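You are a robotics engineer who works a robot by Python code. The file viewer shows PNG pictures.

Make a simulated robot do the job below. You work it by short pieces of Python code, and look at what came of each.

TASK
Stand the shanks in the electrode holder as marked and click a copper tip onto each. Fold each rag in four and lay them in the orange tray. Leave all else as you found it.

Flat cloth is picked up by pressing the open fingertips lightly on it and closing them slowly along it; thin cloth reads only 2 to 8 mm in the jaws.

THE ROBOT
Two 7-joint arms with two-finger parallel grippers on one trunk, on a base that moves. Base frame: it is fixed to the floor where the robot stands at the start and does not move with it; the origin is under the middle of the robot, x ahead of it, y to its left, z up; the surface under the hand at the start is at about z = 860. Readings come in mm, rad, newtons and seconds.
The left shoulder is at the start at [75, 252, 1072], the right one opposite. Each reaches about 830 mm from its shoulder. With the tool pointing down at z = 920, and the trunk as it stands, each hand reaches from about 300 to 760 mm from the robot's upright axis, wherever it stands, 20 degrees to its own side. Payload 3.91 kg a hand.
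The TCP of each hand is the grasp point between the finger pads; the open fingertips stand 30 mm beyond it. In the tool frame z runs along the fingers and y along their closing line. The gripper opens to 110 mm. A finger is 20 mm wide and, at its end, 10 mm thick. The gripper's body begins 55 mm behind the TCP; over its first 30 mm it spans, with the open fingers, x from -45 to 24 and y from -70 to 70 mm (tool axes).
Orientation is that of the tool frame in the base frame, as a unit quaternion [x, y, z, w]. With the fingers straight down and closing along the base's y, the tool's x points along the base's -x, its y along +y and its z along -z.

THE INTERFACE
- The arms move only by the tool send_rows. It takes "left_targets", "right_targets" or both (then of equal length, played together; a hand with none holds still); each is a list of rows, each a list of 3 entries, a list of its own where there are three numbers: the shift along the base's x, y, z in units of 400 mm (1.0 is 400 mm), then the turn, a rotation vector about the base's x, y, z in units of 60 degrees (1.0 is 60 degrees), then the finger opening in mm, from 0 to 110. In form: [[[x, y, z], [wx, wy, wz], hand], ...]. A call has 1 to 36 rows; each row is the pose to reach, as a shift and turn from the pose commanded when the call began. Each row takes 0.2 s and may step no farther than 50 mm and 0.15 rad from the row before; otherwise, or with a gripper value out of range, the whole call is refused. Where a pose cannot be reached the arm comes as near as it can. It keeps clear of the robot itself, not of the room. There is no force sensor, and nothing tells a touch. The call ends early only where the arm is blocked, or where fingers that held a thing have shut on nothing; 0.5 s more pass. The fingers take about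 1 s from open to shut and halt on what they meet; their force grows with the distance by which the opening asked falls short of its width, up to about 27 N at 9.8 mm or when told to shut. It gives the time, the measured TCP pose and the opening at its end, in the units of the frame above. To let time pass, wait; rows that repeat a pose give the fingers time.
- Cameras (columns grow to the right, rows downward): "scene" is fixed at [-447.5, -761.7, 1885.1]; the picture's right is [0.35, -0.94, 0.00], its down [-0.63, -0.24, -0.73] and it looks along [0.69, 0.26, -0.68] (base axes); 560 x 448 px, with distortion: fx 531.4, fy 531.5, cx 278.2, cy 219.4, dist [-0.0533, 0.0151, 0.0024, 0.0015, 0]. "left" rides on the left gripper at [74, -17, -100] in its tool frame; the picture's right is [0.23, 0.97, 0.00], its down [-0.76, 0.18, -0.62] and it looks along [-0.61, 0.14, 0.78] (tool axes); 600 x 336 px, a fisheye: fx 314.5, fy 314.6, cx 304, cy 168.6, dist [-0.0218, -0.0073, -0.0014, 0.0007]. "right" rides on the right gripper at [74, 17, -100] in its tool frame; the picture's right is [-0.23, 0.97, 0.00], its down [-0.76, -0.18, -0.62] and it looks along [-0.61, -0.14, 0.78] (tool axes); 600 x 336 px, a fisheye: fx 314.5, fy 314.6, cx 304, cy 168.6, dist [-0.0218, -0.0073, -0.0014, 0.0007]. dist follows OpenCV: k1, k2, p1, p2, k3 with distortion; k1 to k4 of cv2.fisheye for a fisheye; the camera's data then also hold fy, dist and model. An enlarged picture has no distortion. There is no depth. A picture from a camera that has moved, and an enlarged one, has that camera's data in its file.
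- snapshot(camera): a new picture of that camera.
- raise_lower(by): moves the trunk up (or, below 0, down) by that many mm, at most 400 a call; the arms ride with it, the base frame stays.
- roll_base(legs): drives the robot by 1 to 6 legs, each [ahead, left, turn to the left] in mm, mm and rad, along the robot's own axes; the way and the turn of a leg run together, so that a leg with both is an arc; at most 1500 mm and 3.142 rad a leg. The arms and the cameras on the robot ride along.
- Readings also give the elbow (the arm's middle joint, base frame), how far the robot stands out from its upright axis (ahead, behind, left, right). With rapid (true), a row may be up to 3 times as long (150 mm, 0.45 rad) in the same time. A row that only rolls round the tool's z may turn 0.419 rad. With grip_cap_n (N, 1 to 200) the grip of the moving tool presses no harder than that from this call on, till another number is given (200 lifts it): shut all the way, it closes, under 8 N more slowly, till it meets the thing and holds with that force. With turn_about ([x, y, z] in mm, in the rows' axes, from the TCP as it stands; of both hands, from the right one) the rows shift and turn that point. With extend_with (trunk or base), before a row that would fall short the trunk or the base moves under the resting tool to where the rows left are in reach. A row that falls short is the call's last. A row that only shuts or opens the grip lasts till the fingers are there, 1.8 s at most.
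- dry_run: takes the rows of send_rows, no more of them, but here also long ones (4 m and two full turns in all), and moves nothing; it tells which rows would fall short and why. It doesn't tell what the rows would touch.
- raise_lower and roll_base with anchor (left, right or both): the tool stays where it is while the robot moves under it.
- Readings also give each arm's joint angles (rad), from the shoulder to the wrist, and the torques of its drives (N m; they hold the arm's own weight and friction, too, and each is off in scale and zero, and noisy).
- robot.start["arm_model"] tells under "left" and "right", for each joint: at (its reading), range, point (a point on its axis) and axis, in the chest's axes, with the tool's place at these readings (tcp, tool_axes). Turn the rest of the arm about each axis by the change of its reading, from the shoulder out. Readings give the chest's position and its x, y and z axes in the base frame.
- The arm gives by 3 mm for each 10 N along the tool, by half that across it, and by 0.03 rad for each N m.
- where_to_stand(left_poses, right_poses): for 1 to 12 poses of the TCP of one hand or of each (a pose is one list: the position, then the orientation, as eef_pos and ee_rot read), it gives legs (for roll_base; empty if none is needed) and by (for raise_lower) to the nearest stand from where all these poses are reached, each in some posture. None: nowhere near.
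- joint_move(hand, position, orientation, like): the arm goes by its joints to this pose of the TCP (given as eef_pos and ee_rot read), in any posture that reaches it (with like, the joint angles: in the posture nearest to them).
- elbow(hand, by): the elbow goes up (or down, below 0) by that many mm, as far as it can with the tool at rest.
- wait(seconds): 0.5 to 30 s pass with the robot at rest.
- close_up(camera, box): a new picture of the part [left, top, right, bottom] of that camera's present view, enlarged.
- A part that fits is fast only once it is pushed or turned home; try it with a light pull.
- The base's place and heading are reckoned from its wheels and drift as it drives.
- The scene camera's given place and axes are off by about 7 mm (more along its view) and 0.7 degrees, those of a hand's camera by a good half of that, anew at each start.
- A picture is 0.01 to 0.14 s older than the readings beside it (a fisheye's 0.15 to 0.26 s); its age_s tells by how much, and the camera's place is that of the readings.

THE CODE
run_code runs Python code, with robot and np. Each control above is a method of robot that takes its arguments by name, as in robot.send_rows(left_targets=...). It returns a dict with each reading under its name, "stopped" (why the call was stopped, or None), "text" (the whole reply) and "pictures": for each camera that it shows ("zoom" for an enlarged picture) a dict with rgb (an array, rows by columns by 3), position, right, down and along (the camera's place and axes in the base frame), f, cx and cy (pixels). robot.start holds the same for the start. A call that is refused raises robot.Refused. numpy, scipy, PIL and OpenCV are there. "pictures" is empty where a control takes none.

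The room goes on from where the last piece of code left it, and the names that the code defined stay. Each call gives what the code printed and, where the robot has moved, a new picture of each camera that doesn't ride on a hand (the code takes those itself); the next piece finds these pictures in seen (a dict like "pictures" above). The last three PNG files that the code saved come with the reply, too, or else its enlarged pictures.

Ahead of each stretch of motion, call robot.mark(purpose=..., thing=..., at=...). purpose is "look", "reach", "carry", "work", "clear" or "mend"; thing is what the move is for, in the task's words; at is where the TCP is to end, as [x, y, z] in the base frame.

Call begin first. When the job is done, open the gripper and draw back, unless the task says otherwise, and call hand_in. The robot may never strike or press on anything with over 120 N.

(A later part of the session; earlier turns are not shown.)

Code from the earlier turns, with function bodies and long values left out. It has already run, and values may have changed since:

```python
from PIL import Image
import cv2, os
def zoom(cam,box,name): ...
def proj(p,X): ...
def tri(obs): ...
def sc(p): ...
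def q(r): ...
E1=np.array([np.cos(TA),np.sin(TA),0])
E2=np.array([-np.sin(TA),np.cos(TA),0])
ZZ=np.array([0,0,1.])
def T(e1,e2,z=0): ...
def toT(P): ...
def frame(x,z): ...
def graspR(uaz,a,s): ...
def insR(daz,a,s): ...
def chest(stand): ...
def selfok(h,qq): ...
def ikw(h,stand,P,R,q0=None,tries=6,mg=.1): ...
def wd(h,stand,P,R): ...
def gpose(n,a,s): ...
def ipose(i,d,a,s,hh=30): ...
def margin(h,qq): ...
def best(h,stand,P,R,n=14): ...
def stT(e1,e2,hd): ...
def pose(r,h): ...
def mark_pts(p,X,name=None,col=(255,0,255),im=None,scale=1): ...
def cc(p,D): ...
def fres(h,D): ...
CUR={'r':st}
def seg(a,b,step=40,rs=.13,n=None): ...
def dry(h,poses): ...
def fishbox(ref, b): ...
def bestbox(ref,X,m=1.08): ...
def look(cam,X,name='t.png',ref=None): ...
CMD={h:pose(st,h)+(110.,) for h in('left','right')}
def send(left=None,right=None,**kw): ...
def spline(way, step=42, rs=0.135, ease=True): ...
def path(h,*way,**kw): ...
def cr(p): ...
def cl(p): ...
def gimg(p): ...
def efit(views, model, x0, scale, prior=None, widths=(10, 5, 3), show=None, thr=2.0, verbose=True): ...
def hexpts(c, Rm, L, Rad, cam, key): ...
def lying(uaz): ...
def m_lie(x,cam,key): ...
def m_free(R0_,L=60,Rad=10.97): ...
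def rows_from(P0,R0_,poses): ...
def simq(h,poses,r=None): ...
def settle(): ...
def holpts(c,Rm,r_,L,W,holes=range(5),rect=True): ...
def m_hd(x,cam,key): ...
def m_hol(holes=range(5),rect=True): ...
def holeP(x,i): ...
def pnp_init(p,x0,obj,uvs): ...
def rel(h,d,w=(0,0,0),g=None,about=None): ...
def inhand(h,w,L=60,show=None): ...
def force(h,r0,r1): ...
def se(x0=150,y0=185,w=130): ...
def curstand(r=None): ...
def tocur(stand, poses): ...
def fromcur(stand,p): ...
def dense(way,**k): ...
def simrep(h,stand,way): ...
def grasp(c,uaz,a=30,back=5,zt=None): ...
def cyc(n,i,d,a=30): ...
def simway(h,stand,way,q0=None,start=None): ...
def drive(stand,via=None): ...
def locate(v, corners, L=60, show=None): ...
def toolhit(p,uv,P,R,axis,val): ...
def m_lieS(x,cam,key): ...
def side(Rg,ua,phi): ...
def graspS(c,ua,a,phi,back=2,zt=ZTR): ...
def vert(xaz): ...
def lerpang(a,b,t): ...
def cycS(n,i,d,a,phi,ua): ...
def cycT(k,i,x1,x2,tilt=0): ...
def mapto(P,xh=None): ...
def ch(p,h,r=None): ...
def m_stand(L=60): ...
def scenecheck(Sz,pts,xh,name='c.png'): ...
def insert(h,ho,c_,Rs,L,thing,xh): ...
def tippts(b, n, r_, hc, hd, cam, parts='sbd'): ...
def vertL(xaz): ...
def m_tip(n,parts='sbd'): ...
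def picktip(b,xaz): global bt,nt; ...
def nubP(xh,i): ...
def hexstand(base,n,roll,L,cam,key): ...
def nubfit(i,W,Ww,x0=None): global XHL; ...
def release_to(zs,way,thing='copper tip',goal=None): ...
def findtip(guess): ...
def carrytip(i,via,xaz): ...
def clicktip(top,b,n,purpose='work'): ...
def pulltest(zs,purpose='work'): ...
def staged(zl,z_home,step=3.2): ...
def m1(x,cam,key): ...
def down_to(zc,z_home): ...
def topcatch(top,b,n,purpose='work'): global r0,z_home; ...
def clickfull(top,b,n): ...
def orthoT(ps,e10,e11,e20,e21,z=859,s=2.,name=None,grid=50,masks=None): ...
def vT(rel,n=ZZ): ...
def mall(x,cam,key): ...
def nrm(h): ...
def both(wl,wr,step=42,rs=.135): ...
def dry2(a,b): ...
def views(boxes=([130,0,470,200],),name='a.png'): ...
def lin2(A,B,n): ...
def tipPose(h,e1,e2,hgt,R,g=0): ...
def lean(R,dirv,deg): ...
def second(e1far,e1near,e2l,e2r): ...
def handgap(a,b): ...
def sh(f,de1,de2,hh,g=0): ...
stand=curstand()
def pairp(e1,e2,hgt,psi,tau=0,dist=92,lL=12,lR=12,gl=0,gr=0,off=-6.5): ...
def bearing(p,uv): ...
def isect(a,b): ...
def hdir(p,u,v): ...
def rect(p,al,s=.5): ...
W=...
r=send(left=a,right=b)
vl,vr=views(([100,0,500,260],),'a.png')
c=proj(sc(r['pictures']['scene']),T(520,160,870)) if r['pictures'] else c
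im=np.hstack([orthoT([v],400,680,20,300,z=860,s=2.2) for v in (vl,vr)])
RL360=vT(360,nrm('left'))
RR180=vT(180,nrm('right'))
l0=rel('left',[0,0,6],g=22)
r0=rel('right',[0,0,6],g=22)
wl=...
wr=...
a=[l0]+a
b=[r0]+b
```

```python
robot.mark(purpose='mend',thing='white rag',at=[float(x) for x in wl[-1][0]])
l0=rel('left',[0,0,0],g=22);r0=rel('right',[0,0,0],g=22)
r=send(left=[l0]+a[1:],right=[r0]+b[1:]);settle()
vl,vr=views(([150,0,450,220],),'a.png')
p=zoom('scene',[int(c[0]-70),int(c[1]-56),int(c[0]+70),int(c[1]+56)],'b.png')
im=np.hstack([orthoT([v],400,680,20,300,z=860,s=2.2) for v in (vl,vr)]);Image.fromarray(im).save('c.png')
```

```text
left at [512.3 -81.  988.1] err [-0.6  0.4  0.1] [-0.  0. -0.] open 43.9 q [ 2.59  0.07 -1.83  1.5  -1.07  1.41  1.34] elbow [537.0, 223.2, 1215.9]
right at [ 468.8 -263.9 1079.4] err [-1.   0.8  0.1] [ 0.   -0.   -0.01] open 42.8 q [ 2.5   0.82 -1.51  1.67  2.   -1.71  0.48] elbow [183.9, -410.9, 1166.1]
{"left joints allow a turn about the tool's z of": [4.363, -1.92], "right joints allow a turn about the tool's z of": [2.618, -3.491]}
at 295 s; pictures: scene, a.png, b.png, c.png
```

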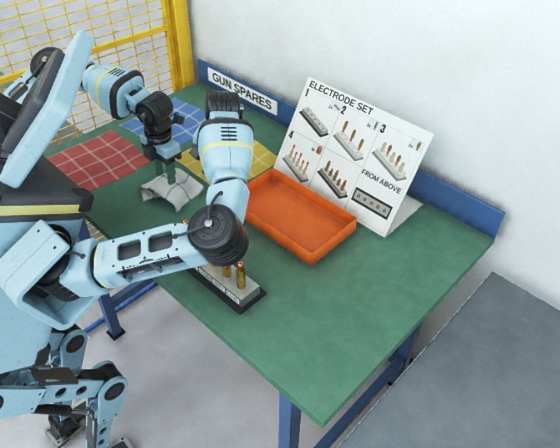

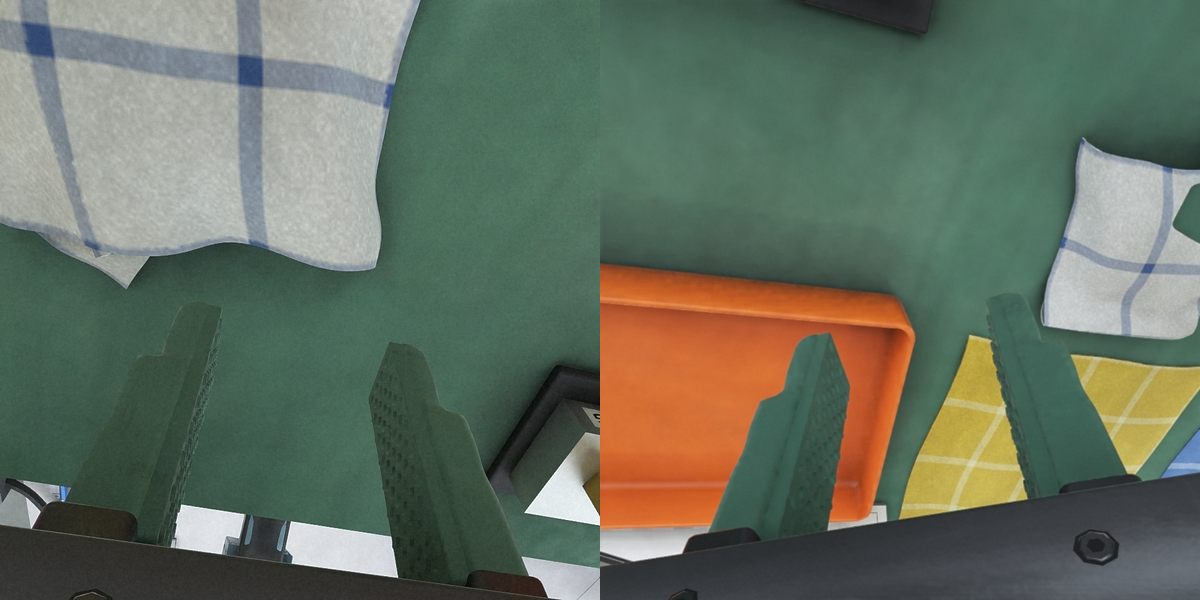

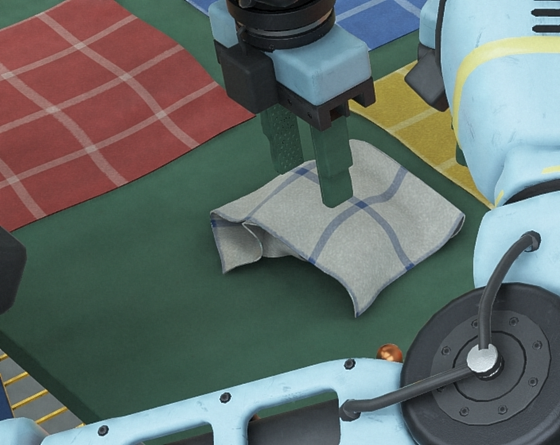

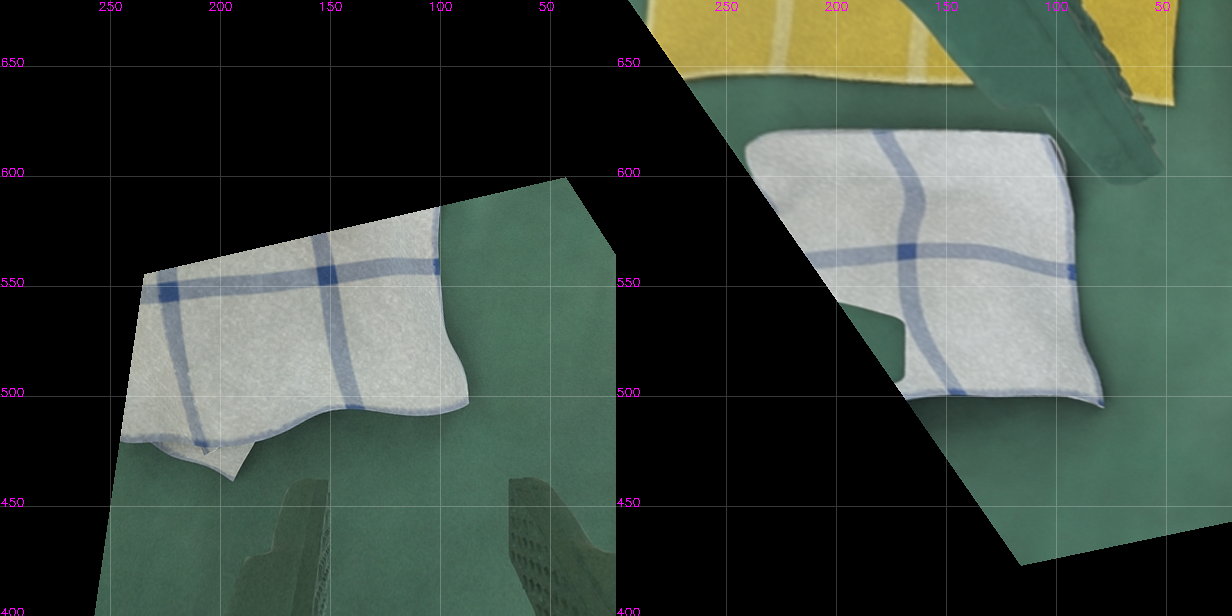

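```python
robot.mark(purpose='mend',thing='white rag',at=[float(x) for x in tipPose('left',514,121,-1.5,RL360)[0]])
r0=CUR['r']
ps=path('left',tipPose('left',513,121,25,RL360,41),step=28)+[tipPose('left',514,121,8,RL360,41),tipPose('left',514,121,-1.5,RL360,41)]
ps+=[tipPose('left',514,121,-1.5,RL360,g) for g in (41,36,31,26,21,15,0)]
r=send(left=ps);print(force('left',r0,r)[0])
ps=path('left',tipPose('left',522,126,40,vT(356,nrm('left'))),tipPose('left',560,165,85,vT(340,nrm('left'))),tipPose('left',605,215,90,vT(320,nrm('left'))),step=24)
r=send(left=ps);settle()
vl,vr=views(([130,0,470,220],[350,0,600,200]),'a.png')
p=zoom('scene',[int(c[0]-70),int(c[1]-56),int(c[0]+70),int(c[1]+56)],'b.png')
im=np.hstack([orthoT([v],400,680,20,300,z=860,s=2.2) for v in (sc(p),vr)]);Image.fromarray(im).save('c.png')
```

```text
left at [520.7 -83.8 888.2] err [-0.9  0.1  1.7] [-0.   -0.01 -0.  ] open 0.0 q [ 2.44  0.05 -1.94  1.52 -1.22  1.26  1.38] elbow [551.9, 208.9, 1166.1]
{"left joints allow a turn about the tool's z of": [4.363, -1.92]}
[-2.14 -0.51 -5.02]
left at [641.7 -30.9 978.3] err [0.2 0.6 0.3] [-0.    0.01  0.  ] open 0.0 q [ 2.46  0.23 -1.81  1.3  -1.2   1.52  0.34] elbow [570.0, 267.0, 1176.0]
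{"left joints allow a turn about the tool's z of": [3.316, -2.967]}
at 301 s; pictures: scene, a.png, b.png, c.png
```

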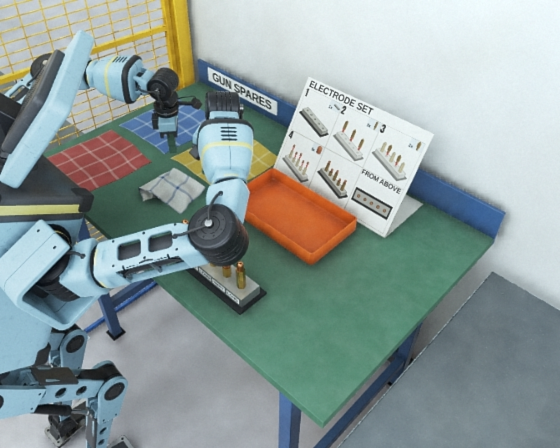

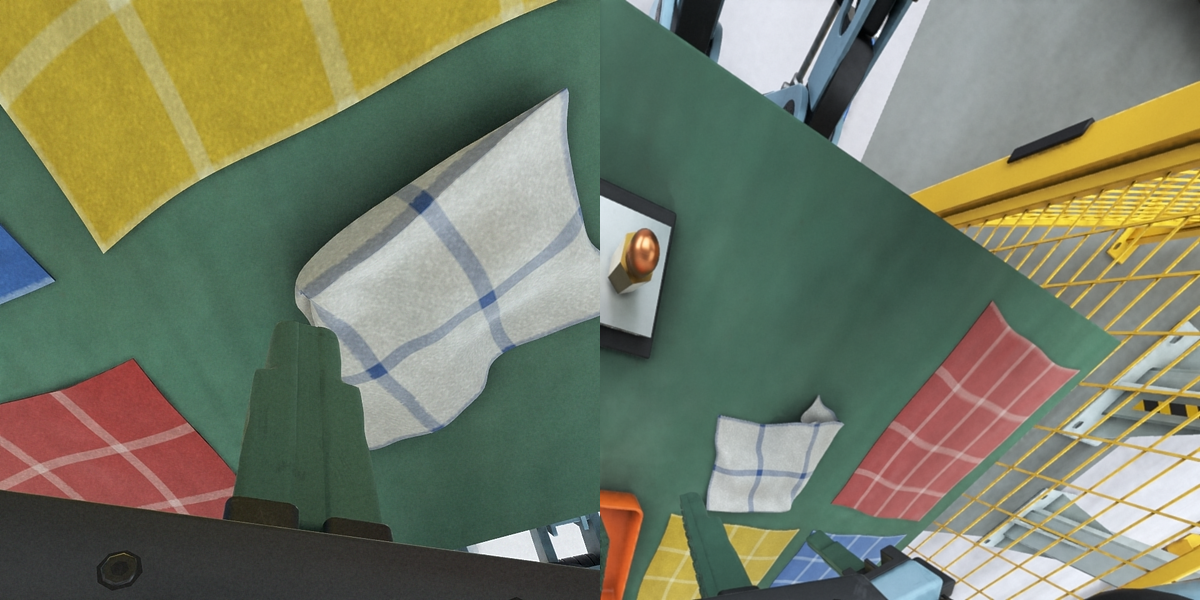

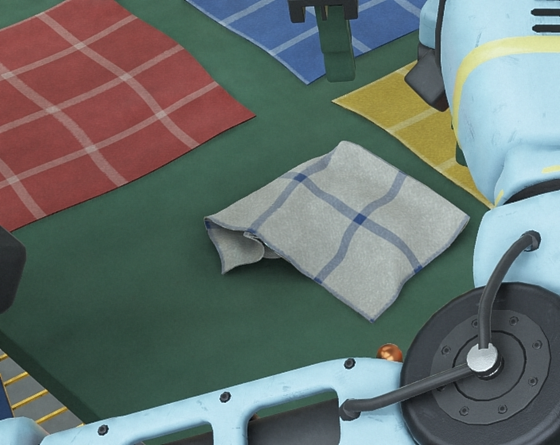

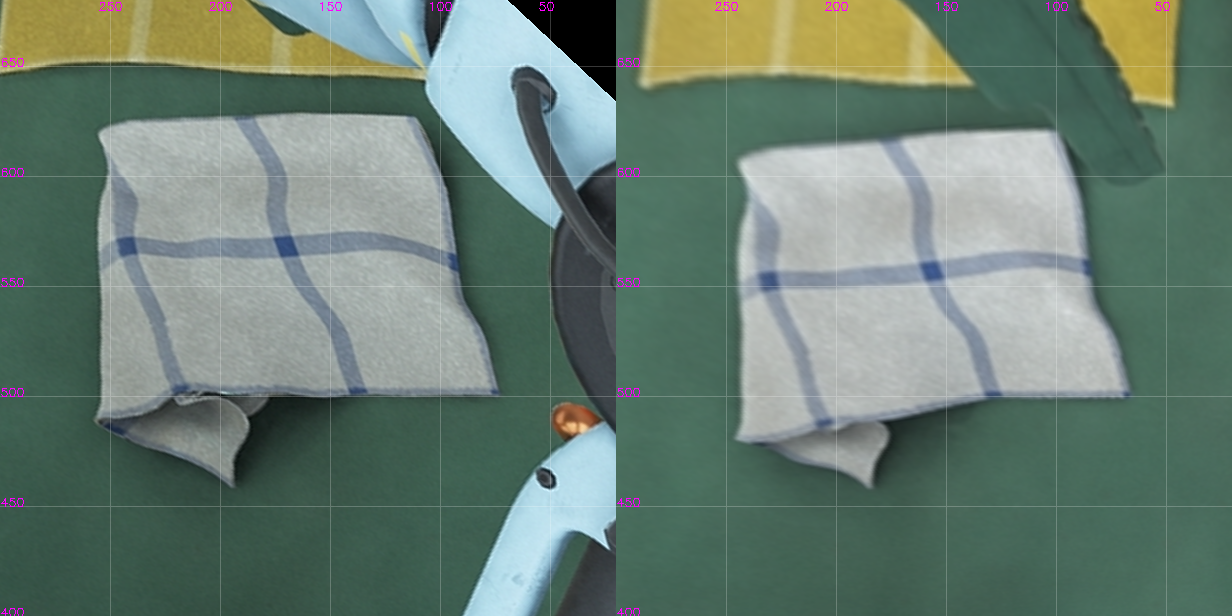

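```python
robot.mark(purpose='mend',thing='white rag',at=[float(x) for x in tipPose('left',509,103,30,RL360)[0]])
ps=path('left',tipPose('left',550,150,75,vT(343,nrm('left')),30),tipPose('left',509,103,30,RL360,34),step=36)
r=send(left=ps);settle()
vl,vr=views(([170,0,430,200],[440,60,560,180]),'a.png')
im=np.hstack([orthoT([v],460,620,40,200,z=858,s=3.6,grid=20) for v in (vl,sc(p))]);Image.fromarray(im).save('c.png')
```

```text
left at [510.2 -98.3 917.6] err [ 0.1  0.3 -0.4] [0. 0. 0.] open 33.1 q [ 2.48  0.01 -1.91  1.48 -1.16  1.3   1.37] elbow [540.8, 198.1, 1181.1]
{"left joints allow a turn about the tool's z of": [4.363, -1.92]}
at 303 s; pictures: scene, a.png, c.png
```

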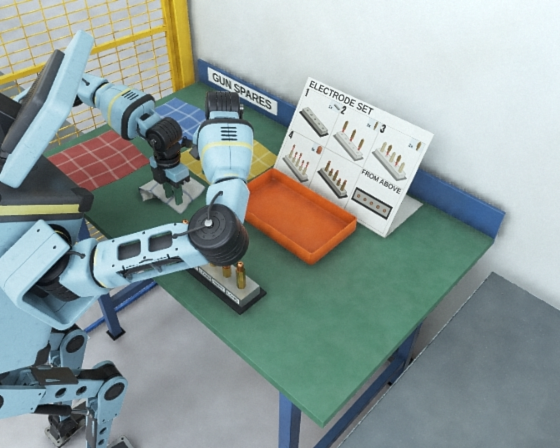

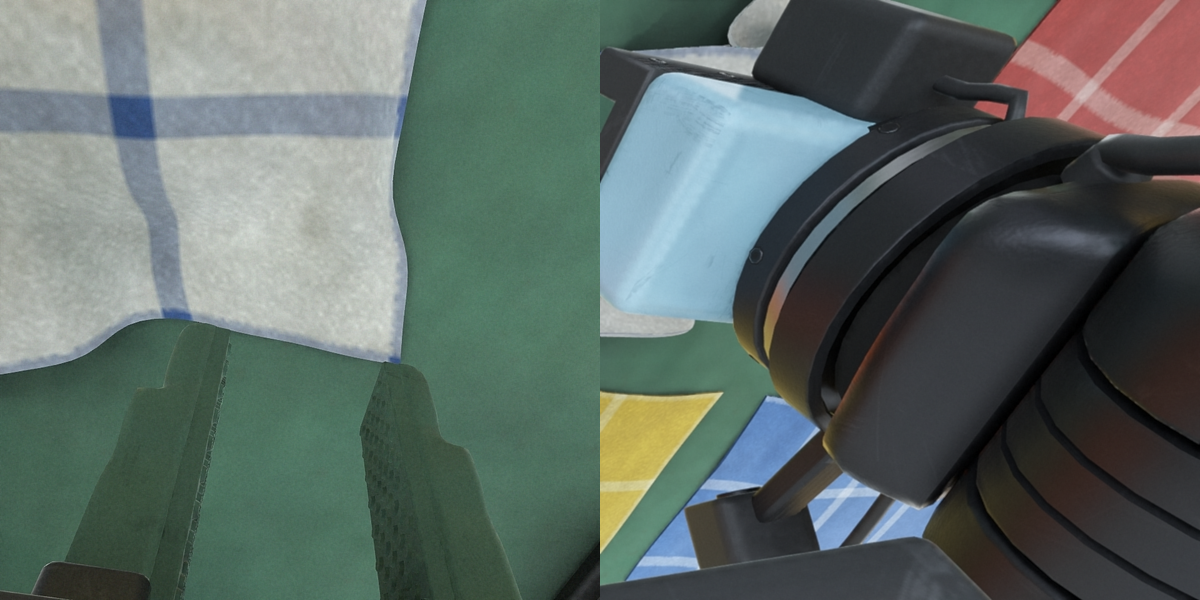

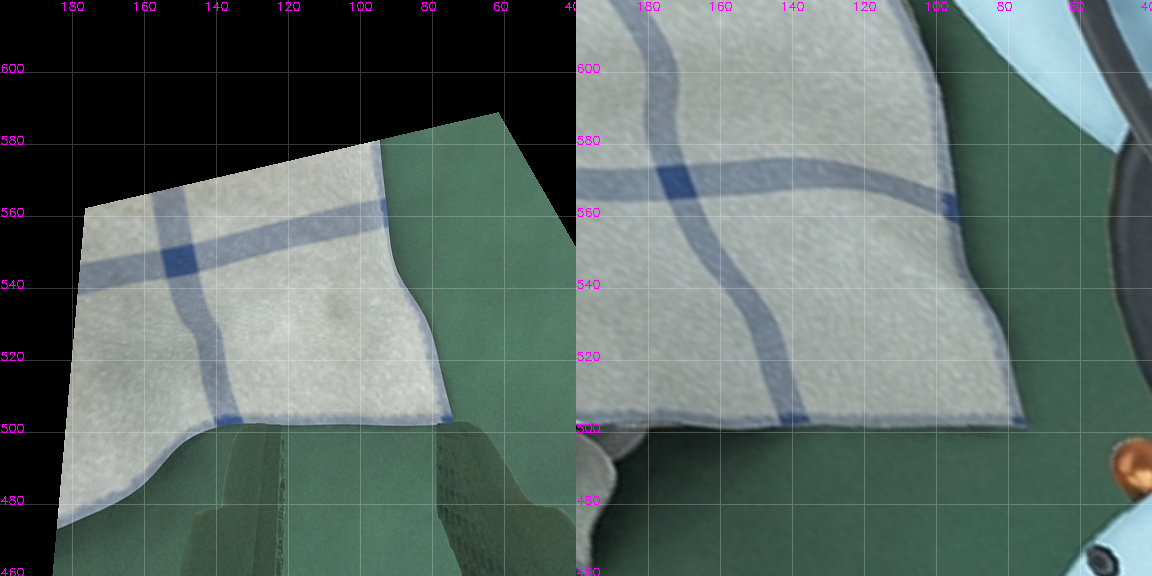

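```python
robot.mark(purpose='mend',thing='white rag',at=[float(x) for x in tipPose('left',510,105,-2.3,RL360)[0]])
r0=CUR['r']
ps=[tipPose('left',510,105,9,RL360,37),tipPose('left',510,105,-2.3,RL360,37)]
ps+=[tipPose('left',510,105,-2.3,RL360,g) for g in (37,32,27,22,17,13,0)]
r=send(left=ps);print(force('left',r0,r)[0])
if r['left_opening']>1:
    ps=path('left',tipPose('left',518,112,40,vT(356,nrm('left'))),tipPose('left',558,155,88,vT(340,nrm('left'))),tipPose('left',605,210,92,vT(320,nrm('left'))),step=24)
    r=send(left=ps)
settle()
vl,vr=views(([130,0,470,220],[380,0,600,200]),'a.png')
p=zoom('scene',[int(c[0]-70),int(c[1]-56),int(c[0]+70),int(c[1]+56)],'b.png')
im=np.hstack([orthoT([v],400,680,20,300,z=860,s=2.2) for v in (sc(p),vr)]);Image.fromarray(im).save('c.png')
```

```text
left at [511.5 -96.  888.5] err [-0.3  1.1  2.8] [-0.   -0.01  0.  ] open 2.5 q [ 2.44  0.   -1.94  1.49 -1.2   1.25  1.39] elbow [545.0, 195.9, 1166.0]
{"left joints allow a turn about the tool's z of": [4.363, -1.745]}
[ 0.45 -3.87 -6.83]
left at [638.9 -35.3 980. ] err [-0.7  0.9  0. ] [ 0. -0.  0.] open 2.5 q [ 2.46  0.22 -1.8   1.29 -1.21  1.53  0.34] elbow [568.9, 263.0, 1175.0]
{"left joints allow a turn about the tool's z of": [3.316, -2.967]}
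at 310 s; pictures: scene, a.png, b.png, c.png
```

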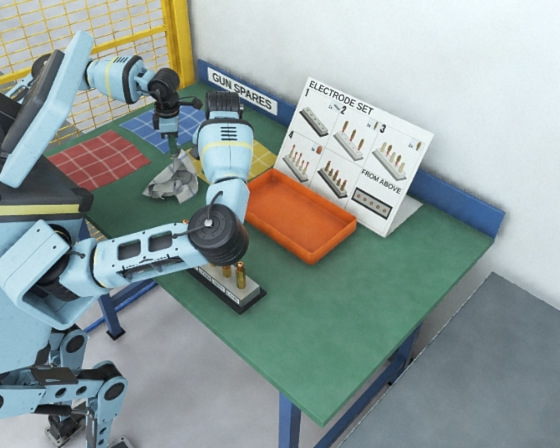

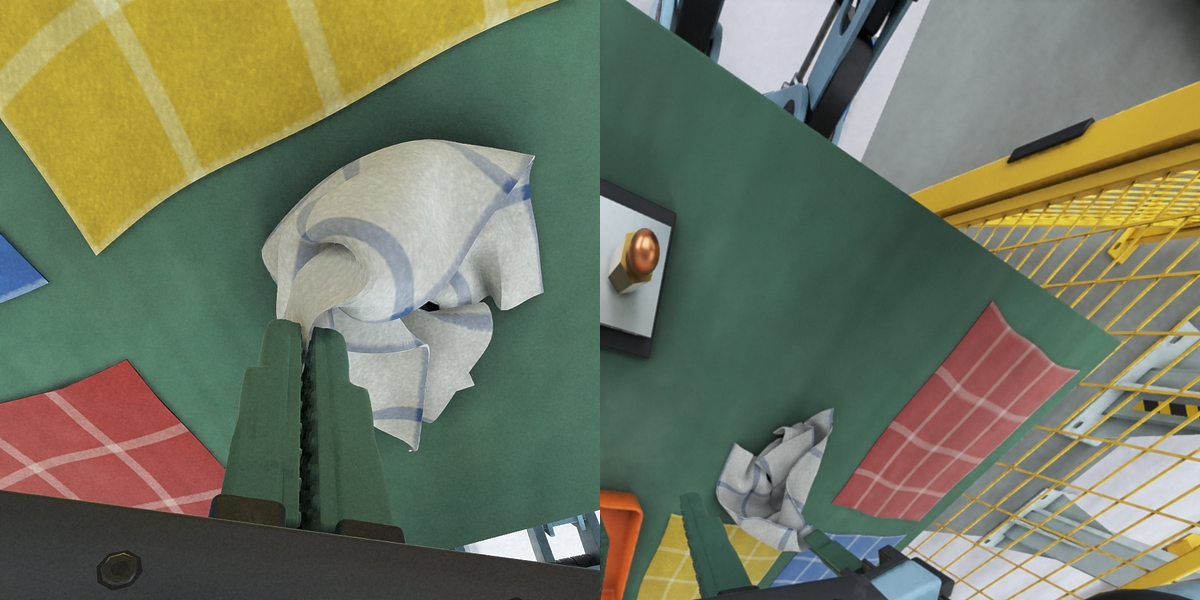

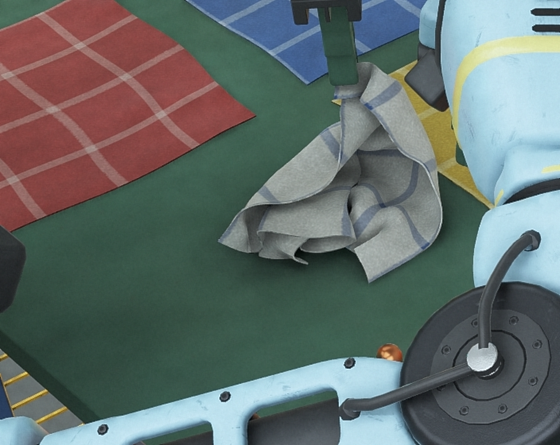

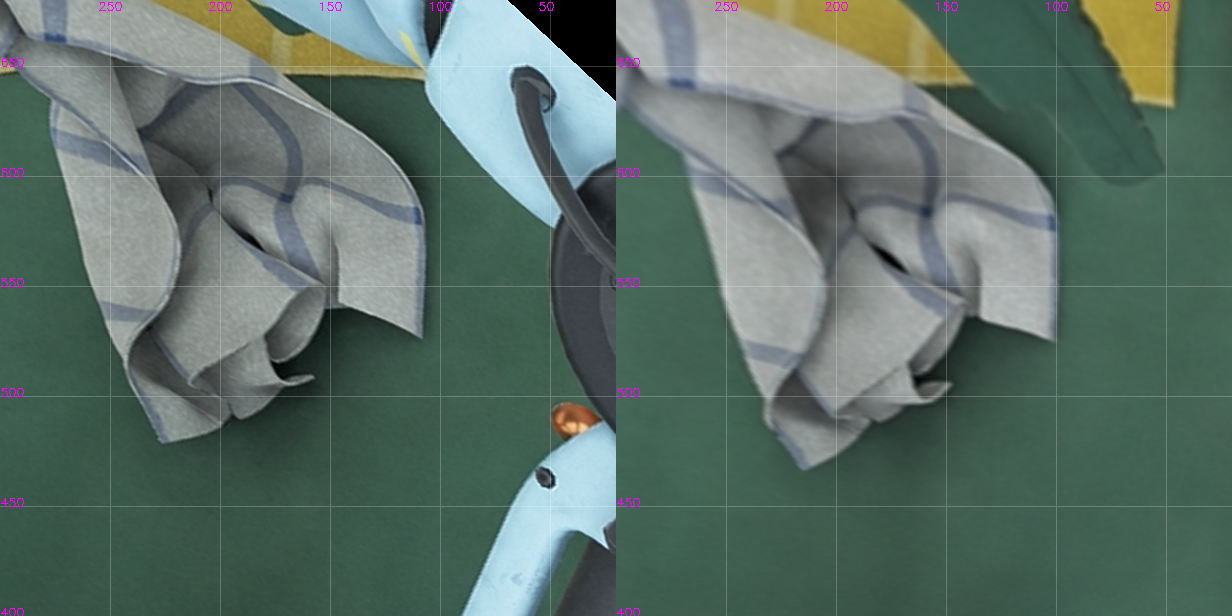

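```python
RLk=lean(vT(310,nrm('left')),E2,15);RRk=lean(vT(275,nrm('right')),-E2,8)
wl=[tipPose('left',604,226,92,RLk,0)]
wr=[tipPose('right',545,20,140,lean(vT(240,nrm('right')),-E2,10),40),tipPose('right',552,95,70,lean(vT(270,nrm('right')),-E2,8),38),tipPose('right',553,113,32,RRk,36)]
a,b=both(wl,wr,step=34,rs=.13)
g_=handgap(a,b);print(len(a),g_,handgap([a[-1]],[tipPose('right',553,113,0,RRk,36)]),dry2(a,b))
for h,w in(('left',wl),('right',wr)): print(simway(h,stand,w))
if min(g_)>25:
    robot.mark(purpose='mend',thing='white rag',at=[float(x) for x in wr[-1][0]])
    r=send(left=a,right=b);settle()
    vl,vr=views(([130,0,470,220],[170,0,430,200]),'a.png')
    im=np.hstack([orthoT([v],490,650,40,200,z=860,s=3.6,grid=20) for v in (vl,vr)]);Image.fromarray(im).save('c.png')
```

```text
11 [177, 162, 149, 139, 124, 109, 98, 85, 69, 56, 57] [61] every row is in reach
[[   2.39    0.43   -1.7     1.43   -1.18    1.38    0.12    0.02  419.01  526.31 1151.   1151.    181.37    0.58]]
[[   2.39    0.64   -1.5     1.68    1.9    -1.63    0.01    0.    370.57 -262.11 1148.13 1148.13  213.79    0.38]
 [   2.27    0.45   -1.54    1.63    1.76   -1.53   -0.4     0.01  407.07 -205.32 1117.43 1117.43  204.35    0.47]
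 [   2.21    0.41   -1.57    1.62    1.71   -1.47   -0.46    0.    414.29 -192.05 1098.5  1098.5   199.13    0.53]]
left at [647.  -12.9 979.1] err [-0.7  0.9  0.1] [-0. -0. -0.] open 2.5 q [ 2.4   0.43 -1.72  1.44 -1.17  1.36  0.12] elbow [586.1, 329.1, 1154.0]
right at [ 552.3 -109.   922.3] err [-0.7  0.7  0.7] [-0.  0.  0.] open 36.7 q [ 2.21  0.4  -1.57  1.62  1.7  -1.48 -0.46] elbow [310.9, -334.9, 1099.0]
{"left joints allow a turn about the tool's z of": [3.142, -3.316], "right joints allow a turn about the tool's z of": [3.491, -2.443]}
at 313 s; pictures: scene, a.png, c.png
```

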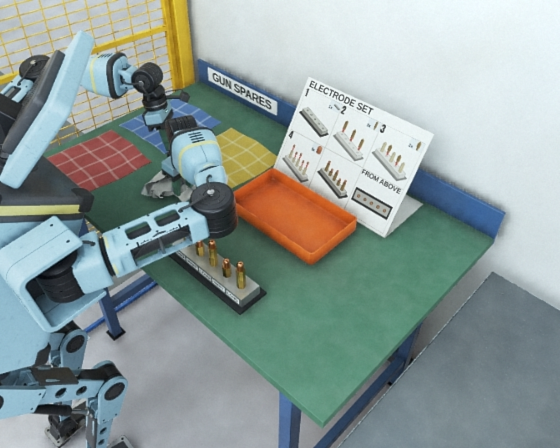

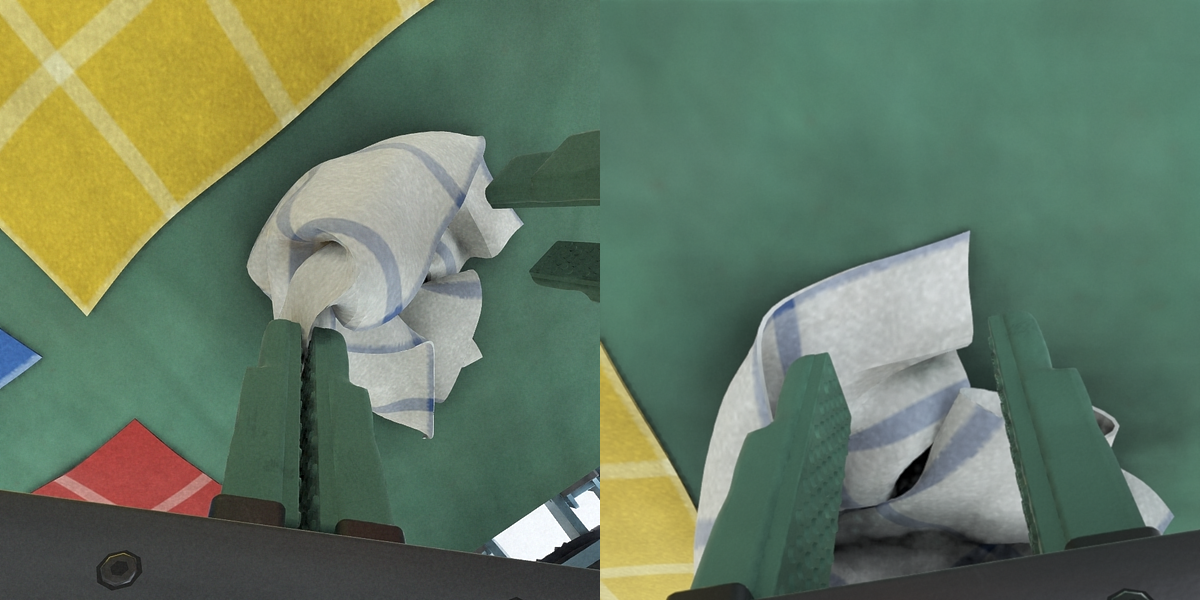

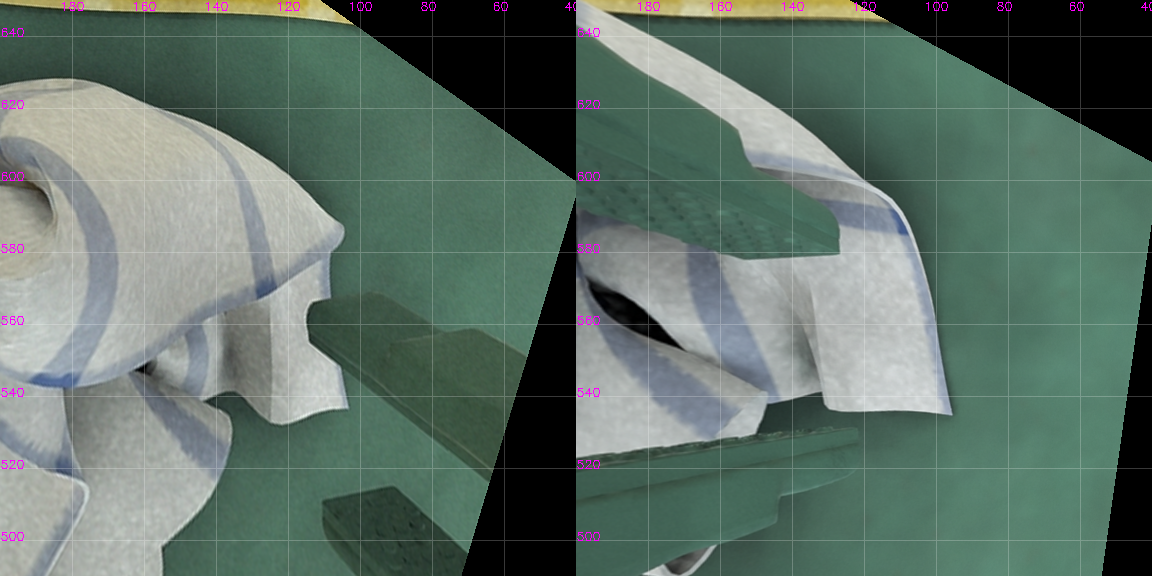

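```python
RRk=vT(275,nrm('right'))
pk=lambda hh,g: tipPose('right',558,113,hh,RRk,g)
print(handgap([CMD['left']],[pk(0,30)]))
robot.mark(purpose='mend',thing='white rag',at=[float(x) for x in pk(-2.3,0)[0]])
r0=CUR['r']
ps=[pk(10,32),pk(-2.3,32)]+[pk(-2.3,g) for g in (32,27,22,17,13,0)]
r=send(right=ps);print(force('right',r0,r)[0])
vl,vr=views(([330,0,560,200],[210,30,390,180]),'a.png')
```

```text
[43]
right at [ 558.3 -106.5  890.1] err [-0.9  1.2  2.5] [-0.   -0.01 -0.  ] open 0.0 q [ 2.19  0.32 -1.64  1.56  1.64 -1.53 -0.44] elbow [329.8, -313.0, 1091.8]
{"right joints allow a turn about the tool's z of": [3.491, -2.443]}
[ 0.09 -0.23 -5.09]
at 316 s; pictures: scene, a.png
```

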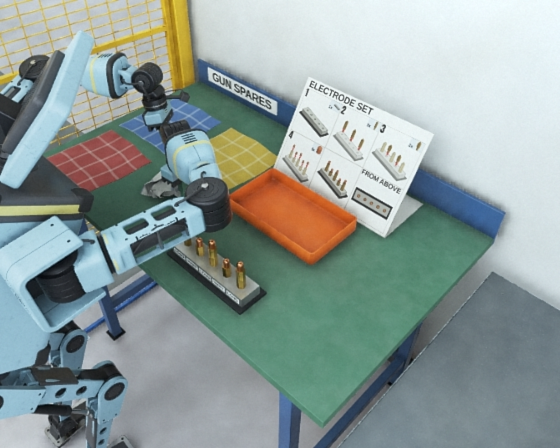

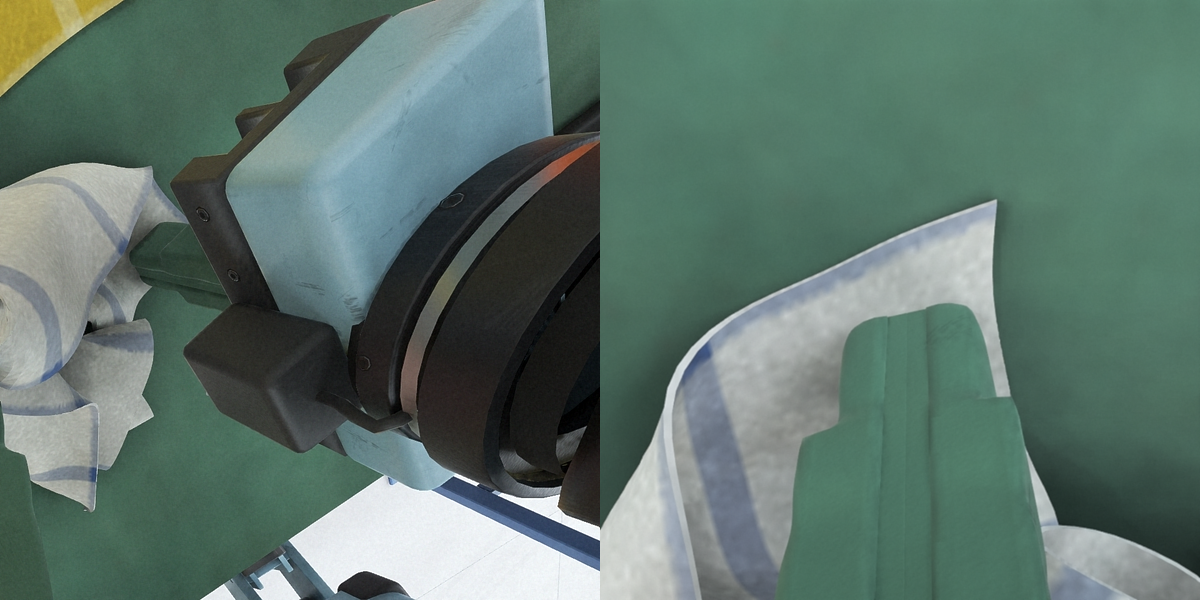

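```python
RRk2=lean(RRk,E1,0.7)
pk=lambda e1,hh,g,R=RRk2: tipPose('right',e1,104,hh,R,g)
robot.mark(purpose='mend',thing='white rag',at=[float(x) for x in pk(552,-2.6,0)[0]])
ps=[tipPose('right',543,108,-2,RRk,0),tipPose('right',529,104,-2,RRk,0),pk(537,-2,16),pk(545,-2.3,32),pk(552,-2.8,46),pk(552,-2.8,46)]
r=send(right=ps);print(force('right',r0,r)[0])
vr=ch(zoom('right',[190,20,410,200],'a.png'),'right')
```

```text
right at [ 548.2 -112.2  890.1] err [-2.4  1.7  3. ] [0. 0. 0.] open 45.0 q [ 2.19  0.34 -1.64  1.59  1.65 -1.53 -0.44] elbow [324.1, -321.1, 1093.8]
{"right joints allow a turn about the tool's z of": [3.491, -2.443]}
[ 4.77 -2.15 -7.81]
at 318 s; pictures: scene, a.png
```

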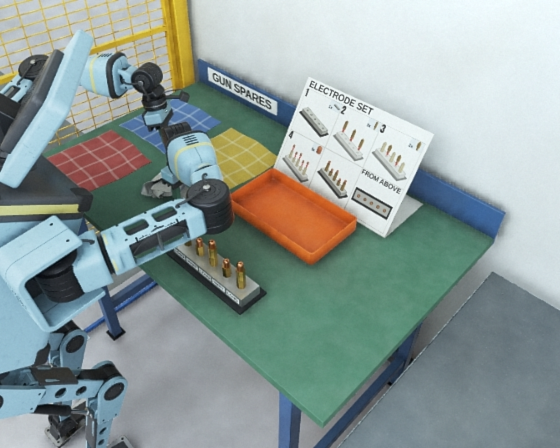

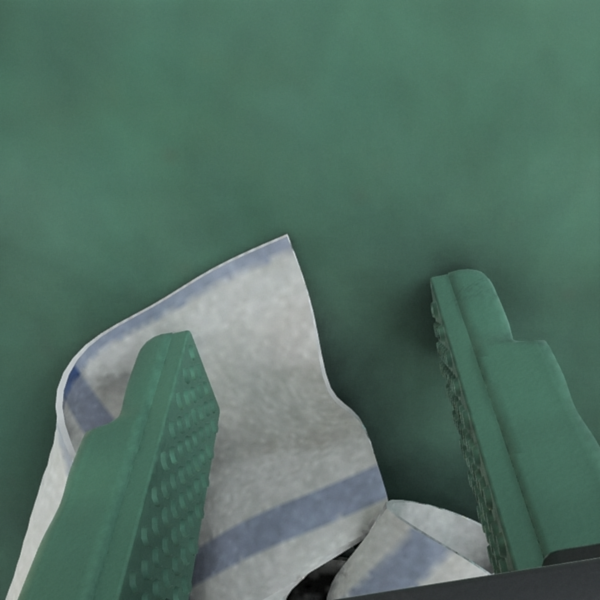

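```python
RRk3=lean(RRk,E1,0.3)
robot.mark(purpose='mend',thing='white rag',at=[float(x) for x in pk(550,-2.6,0)[0]])
ps=[pk(533,-2,46),pk(512,-2,46),pk(512,7,46),pk(530,10,46,RRk3),pk(548,8,46,RRk3)]
r=send(right=ps);settle()
vr=ch(zoom('right',[190,20,410,200],'a.png'),'right')
orthoT([vr],480,640,40,200,z=860,s=3.6,grid=20,name='b.png');
```

```text
right at [ 546.2 -112.3  898.5] err [-0.5 -0.   0.6] [ 0.  0. -0.] open 46.1 q [ 2.21  0.35 -1.64  1.61  1.67 -1.53 -0.43] elbow [322.0, -321.9, 1100.0]
{"right joints allow a turn about the tool's z of": [3.491, -2.443]}
at 320 s; pictures: scene, a.png, b.png
```

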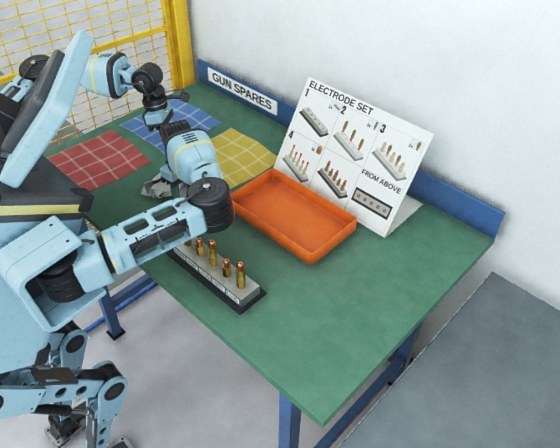

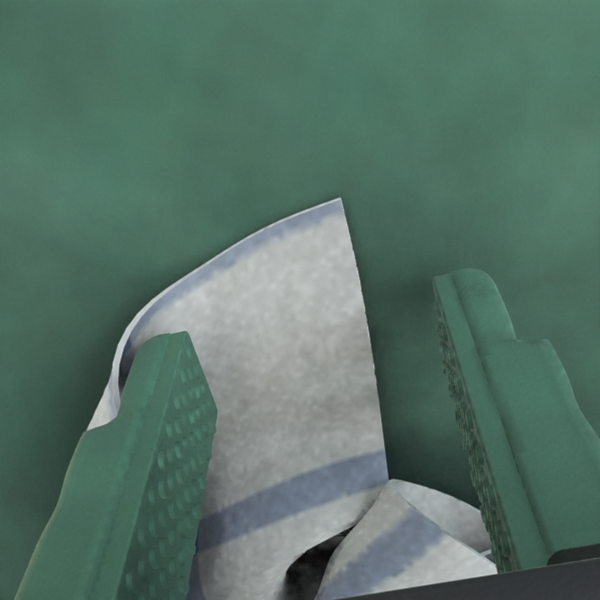

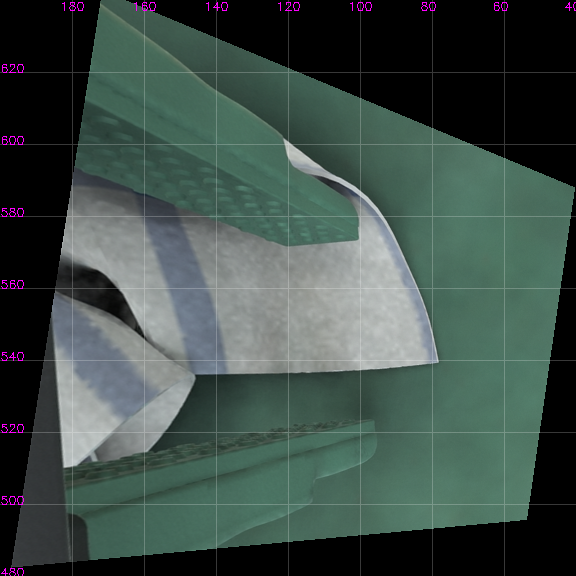

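```python
pk2=lambda e1,hh,g: tipPose('right',e1,111,hh,RR180,g)
wr=[tipPose('right',538,102,20,vT(245,nrm('right')),44),tipPose('right',536,105,24,vT(205,nrm('right')),42),pk2(547,10,42)]
ps=path('right',*wr,step=20,rs=.14)+[pk2(547,-2.5,42)]
g_=handgap([CMD['left']]*len(ps),ps);print(len(ps),g_)
if min(g_)>22:
    robot.mark(purpose='mend',thing='white rag',at=[float(x) for x in ps[-1][0]])
    r=send(right=ps+[pk2(547,-2.5,g) for g in (42,37,32,27,22,17,13,0)]);print(force('right',r0,r)[0])
    vr=ch(zoom('right',[190,20,410,200],'a.png'),'right')
```

```text
14 [55, 53, 52, 53, 54, 55, 58, 55, 52, 49, 42, 37, 36, 37]
right at [ 548.3 -104.   889.9] err [-0.   1.4  2.5] [ 0.   -0.01 -0.  ] open 2.5 q [ 2.24  0.33 -1.7   1.61  1.68 -1.48  1.25] elbow [326.0, -316.9, 1105.2]
{"right joints allow a turn about the tool's z of": [1.745, -4.189]}
[-1.52 -0.75 -4.58]
at 327 s; pictures: scene, a.png
```

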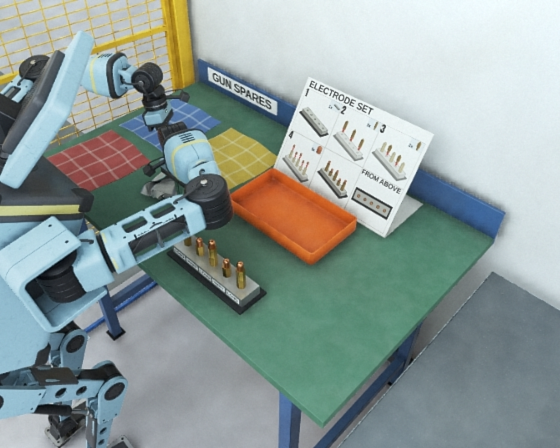

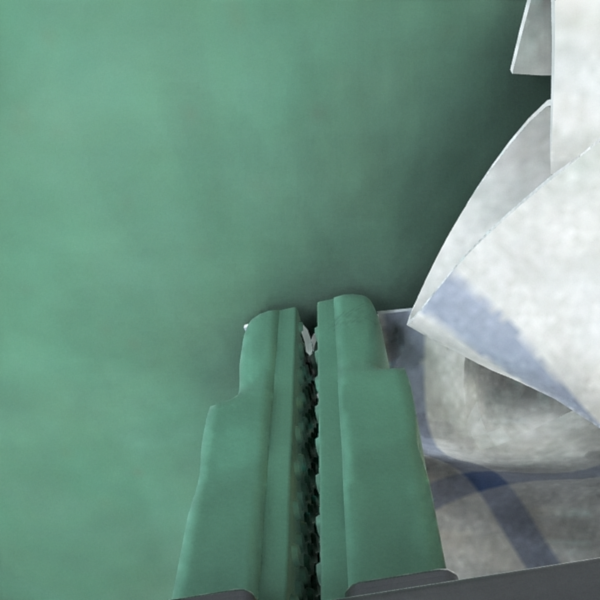

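```python
RL=vT(270,nrm('left'));RR=vT(270,nrm('right'))
wl=[tipPose('left',590,245,125,lean(vT(298,nrm('left')),E2,10)),tipPose('left',540,272,195,lean(vT(282,nrm('left')),E2,4)),tipPose('left',468,285,245,RL)]
wr=[tipPose('right',540,95,70,vT(200,nrm('right'))),tipPose('right',510,68,170,vT(238,nrm('right'))),tipPose('right',468,54,245,RR)]
a,b=both(wl,wr,step=26,rs=.12)
tipd=lambda a,b:[round(np.linalg.norm(p[0]+30*p[1][:,2]-q[0]-30*q[1][:,2]-6.5*E2)) for p,q in zip(a,b)]
print(len(a),handgap(a,b),tipd(a,b),dry2(a,b))
for h,w in(('left',wl),('right',wr)): print(simway(h,stand,w))
if min(handgap(a,b))>25 and max(tipd(a,b))<230:
    robot.mark(purpose='mend',thing='white rag',at=[float(x) for x in wl[-1][0]])
    r=send(left=a,right=b);settle()
    vl,vr=views(([130,0,470,260],),'a.png')
    c=proj(sc(r['pictures']['scene']),T(478,170,970))
    p=zoom('scene',[int(c[0]-80),int(c[1]-64),int(c[0]+80),int(c[1]+64)],'b.png')
```

```text
15 [42, 45, 48, 54, 52, 52, 53, 56, 61, 67, 69, 72, 77, 82, 84] [154, 153, 157, 163, 170, 177, 184, 191, 199, 204, 208, 213, 217, 222, 225] every row is in reach
[[   2.47    0.44   -1.7     1.46   -1.17    1.49   -0.05    0.    410.79  529.82 1174.45 1164.28  201.46    0.5 ]
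 [   2.6     0.49   -1.64    1.57   -1.11    1.67   -0.23    0.01  388.19  546.23 1212.52 1187.59  170.89    0.33]
 [   2.72    0.54   -1.55    1.74   -1.      1.8    -0.28    0.01  364.06  561.28 1241.07 1222.15  105.3     0.21]]
[[   2.33    0.38   -1.61    1.64    1.77   -1.6     0.88    0.01  411.29 -184.22 1137.21 1115.36  186.56    0.41]
 [   2.45    0.45   -1.46    1.68    1.9    -1.79    0.25    0.    392.17 -206.42 1175.49 1144.16  138.03    0.22]
 [   2.53    0.47   -1.31    1.7     2.02   -1.95   -0.23    0.    378.47 -213.42 1201.31 1180.84  103.34    0.06]]
left at [ 540.7   86.  1133.5] err [-0.7  0.7  0.5] [-0.01  0.   -0.  ] open 2.5 q [ 2.71  0.54 -1.55  1.74 -1.    1.8  -0.28] elbow [550.0, 382.1, 1240.1]
right at [ 452.7 -126.9 1135.6] err [-0.9  1.1  0.7] [ 0.    0.01 -0.  ] open 2.5 q [ 2.57  0.48 -1.37  1.7   2.06 -1.91 -0.24] elbow [263.1, -341.0, 1212.9]
{"left joints allow a turn about the tool's z of": [2.793, -3.316], "right joints allow a turn about the tool's z of": [3.316, -2.793]}
Traceback (most recent call last):
  File "code154", line 13, in <module>
    c=proj(sc(r['pictures']['scene']),T(478,170,970))
              ~~~~~~~~~~~~~^^^^^^^^^
KeyError: 'scene'
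at 332 s; pictures: scene, a.png
```

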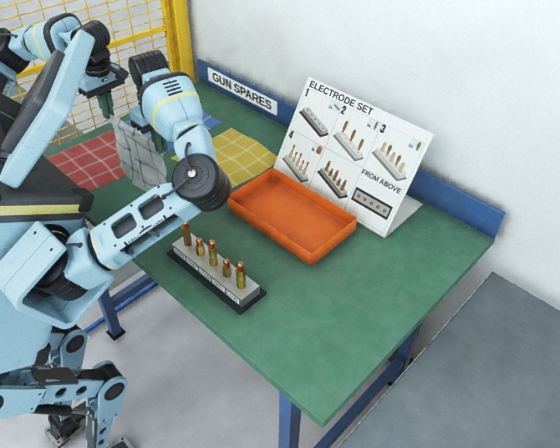

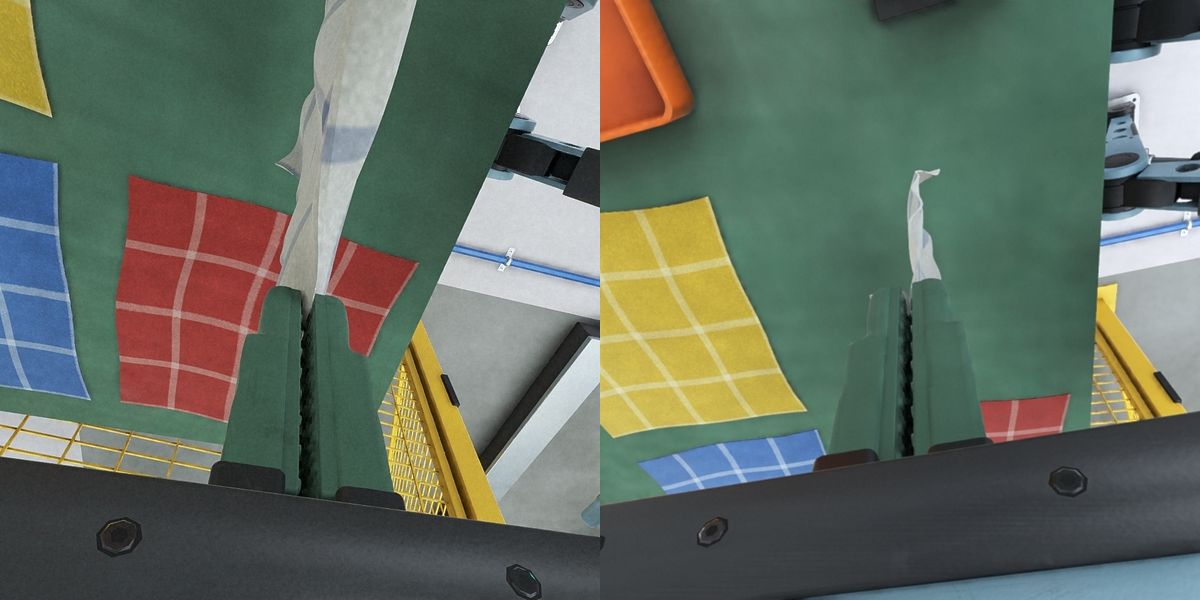

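```python
SC=sc(seen['scene'])
def sview(e1,e2,z,name='b.png',w=70):
    c=proj(SC,T(e1,e2,z));return sc(zoom('scene',[int(c[0]-w),int(c[1]-w*.8),int(c[0]+w),int(c[1]+w*.8)],name))
p=sview(470,170,1000,w=80)
ss=np.arange(330,0,-.5);zs=np.arange(1150,850,-.5)
X=470*E1+ss[None,:,None]*E2+zs[:,None,None]*ZZ
uv=proj(p,X).astype(np.float32);im=cv2.remap(p['rgb'],uv[...,0],uv[...,1],cv2.INTER_LINEAR)
for z in range(858,1150,50): cv2.line(im,(0,(1150-z)*2),(660,(1150-z)*2),(255,255,0),1);cv2.putText(im,str(z-858),(0,(1150-z)*2),0,.4,(255,0,255),1)
for e in range(0,330,50): cv2.line(im,((330-e)*2,0),((330-e)*2,600),(255,255,0),1);cv2.putText(im,str(e),((330-e)*2,10),0,.4,(255,0,255),1)
Image.fromarray(im).save('c.png')
```

```text
at 332 s; pictures: b.png, c.png
```

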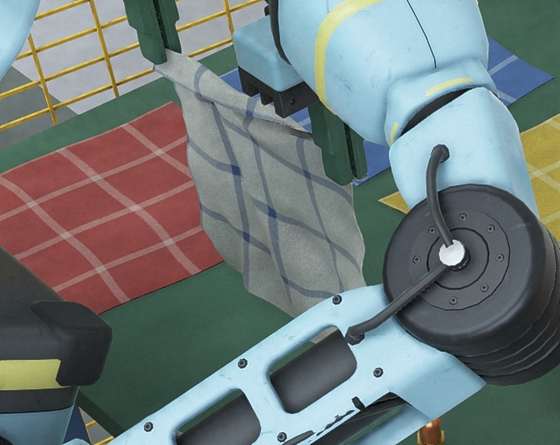

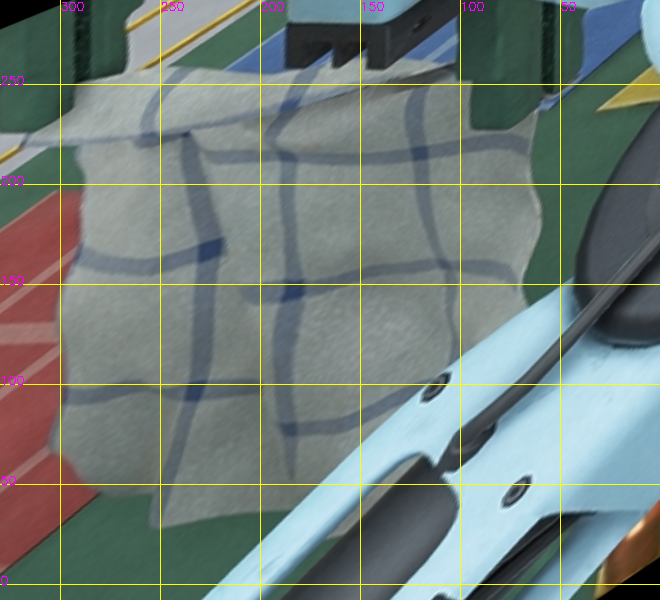

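```python
def pr2(e1,hh,ln=0,g=0,e2l=287,e2r=52,de1=0):
    return (tipPose('left',e1,e2l,hh,lean(RL,E1,ln),g),tipPose('right',e1+de1,e2r,hh,lean(RR,E1,ln),g))
W=[pr2(466,212),pr2(500,182),pr2(545,143),pr2(590,100),pr2(628,66)]
robot.mark(purpose='mend',thing='white rag',at=[float(x) for x in W[-1][0][0]])
a,b=both([w[0] for w in W],[w[1] for w in W],step=20,rs=.12)
r=send(left=a,right=b);settle()
vl,vr=views(([150,0,600,300],),'a.png')
p=sview(540,170,880)
im=np.hstack([orthoT([v],420,680,20,320,z=858,s=2) for v in (p,vl,vr)]);Image.fromarray(im).save('c.png')
```

```text
left at [688.   25.9 955.3] err [-2.2 -0.4  1.3] [-0.01  0.01 -0.  ] open 2.5 q [ 2.36  0.4  -1.74  1.33 -1.33  1.56 -0.64] elbow [587.9, 316.1, 1143.0]
right at [ 600.4 -189.   956.7] err [-0.4  1.7  0.8] [0.01 0.   0.01] open 2.5 q [ 2.25  0.34 -1.56  1.27  1.68 -1.66 -0.66] elbow [323.1, -318.0, 1116.2]
{"left joints allow a turn about the tool's z of": [2.269, -3.84], "right joints allow a turn about the tool's z of": [3.665, -2.269]}
at 336 s; pictures: scene, a.png, b.png, c.png
```

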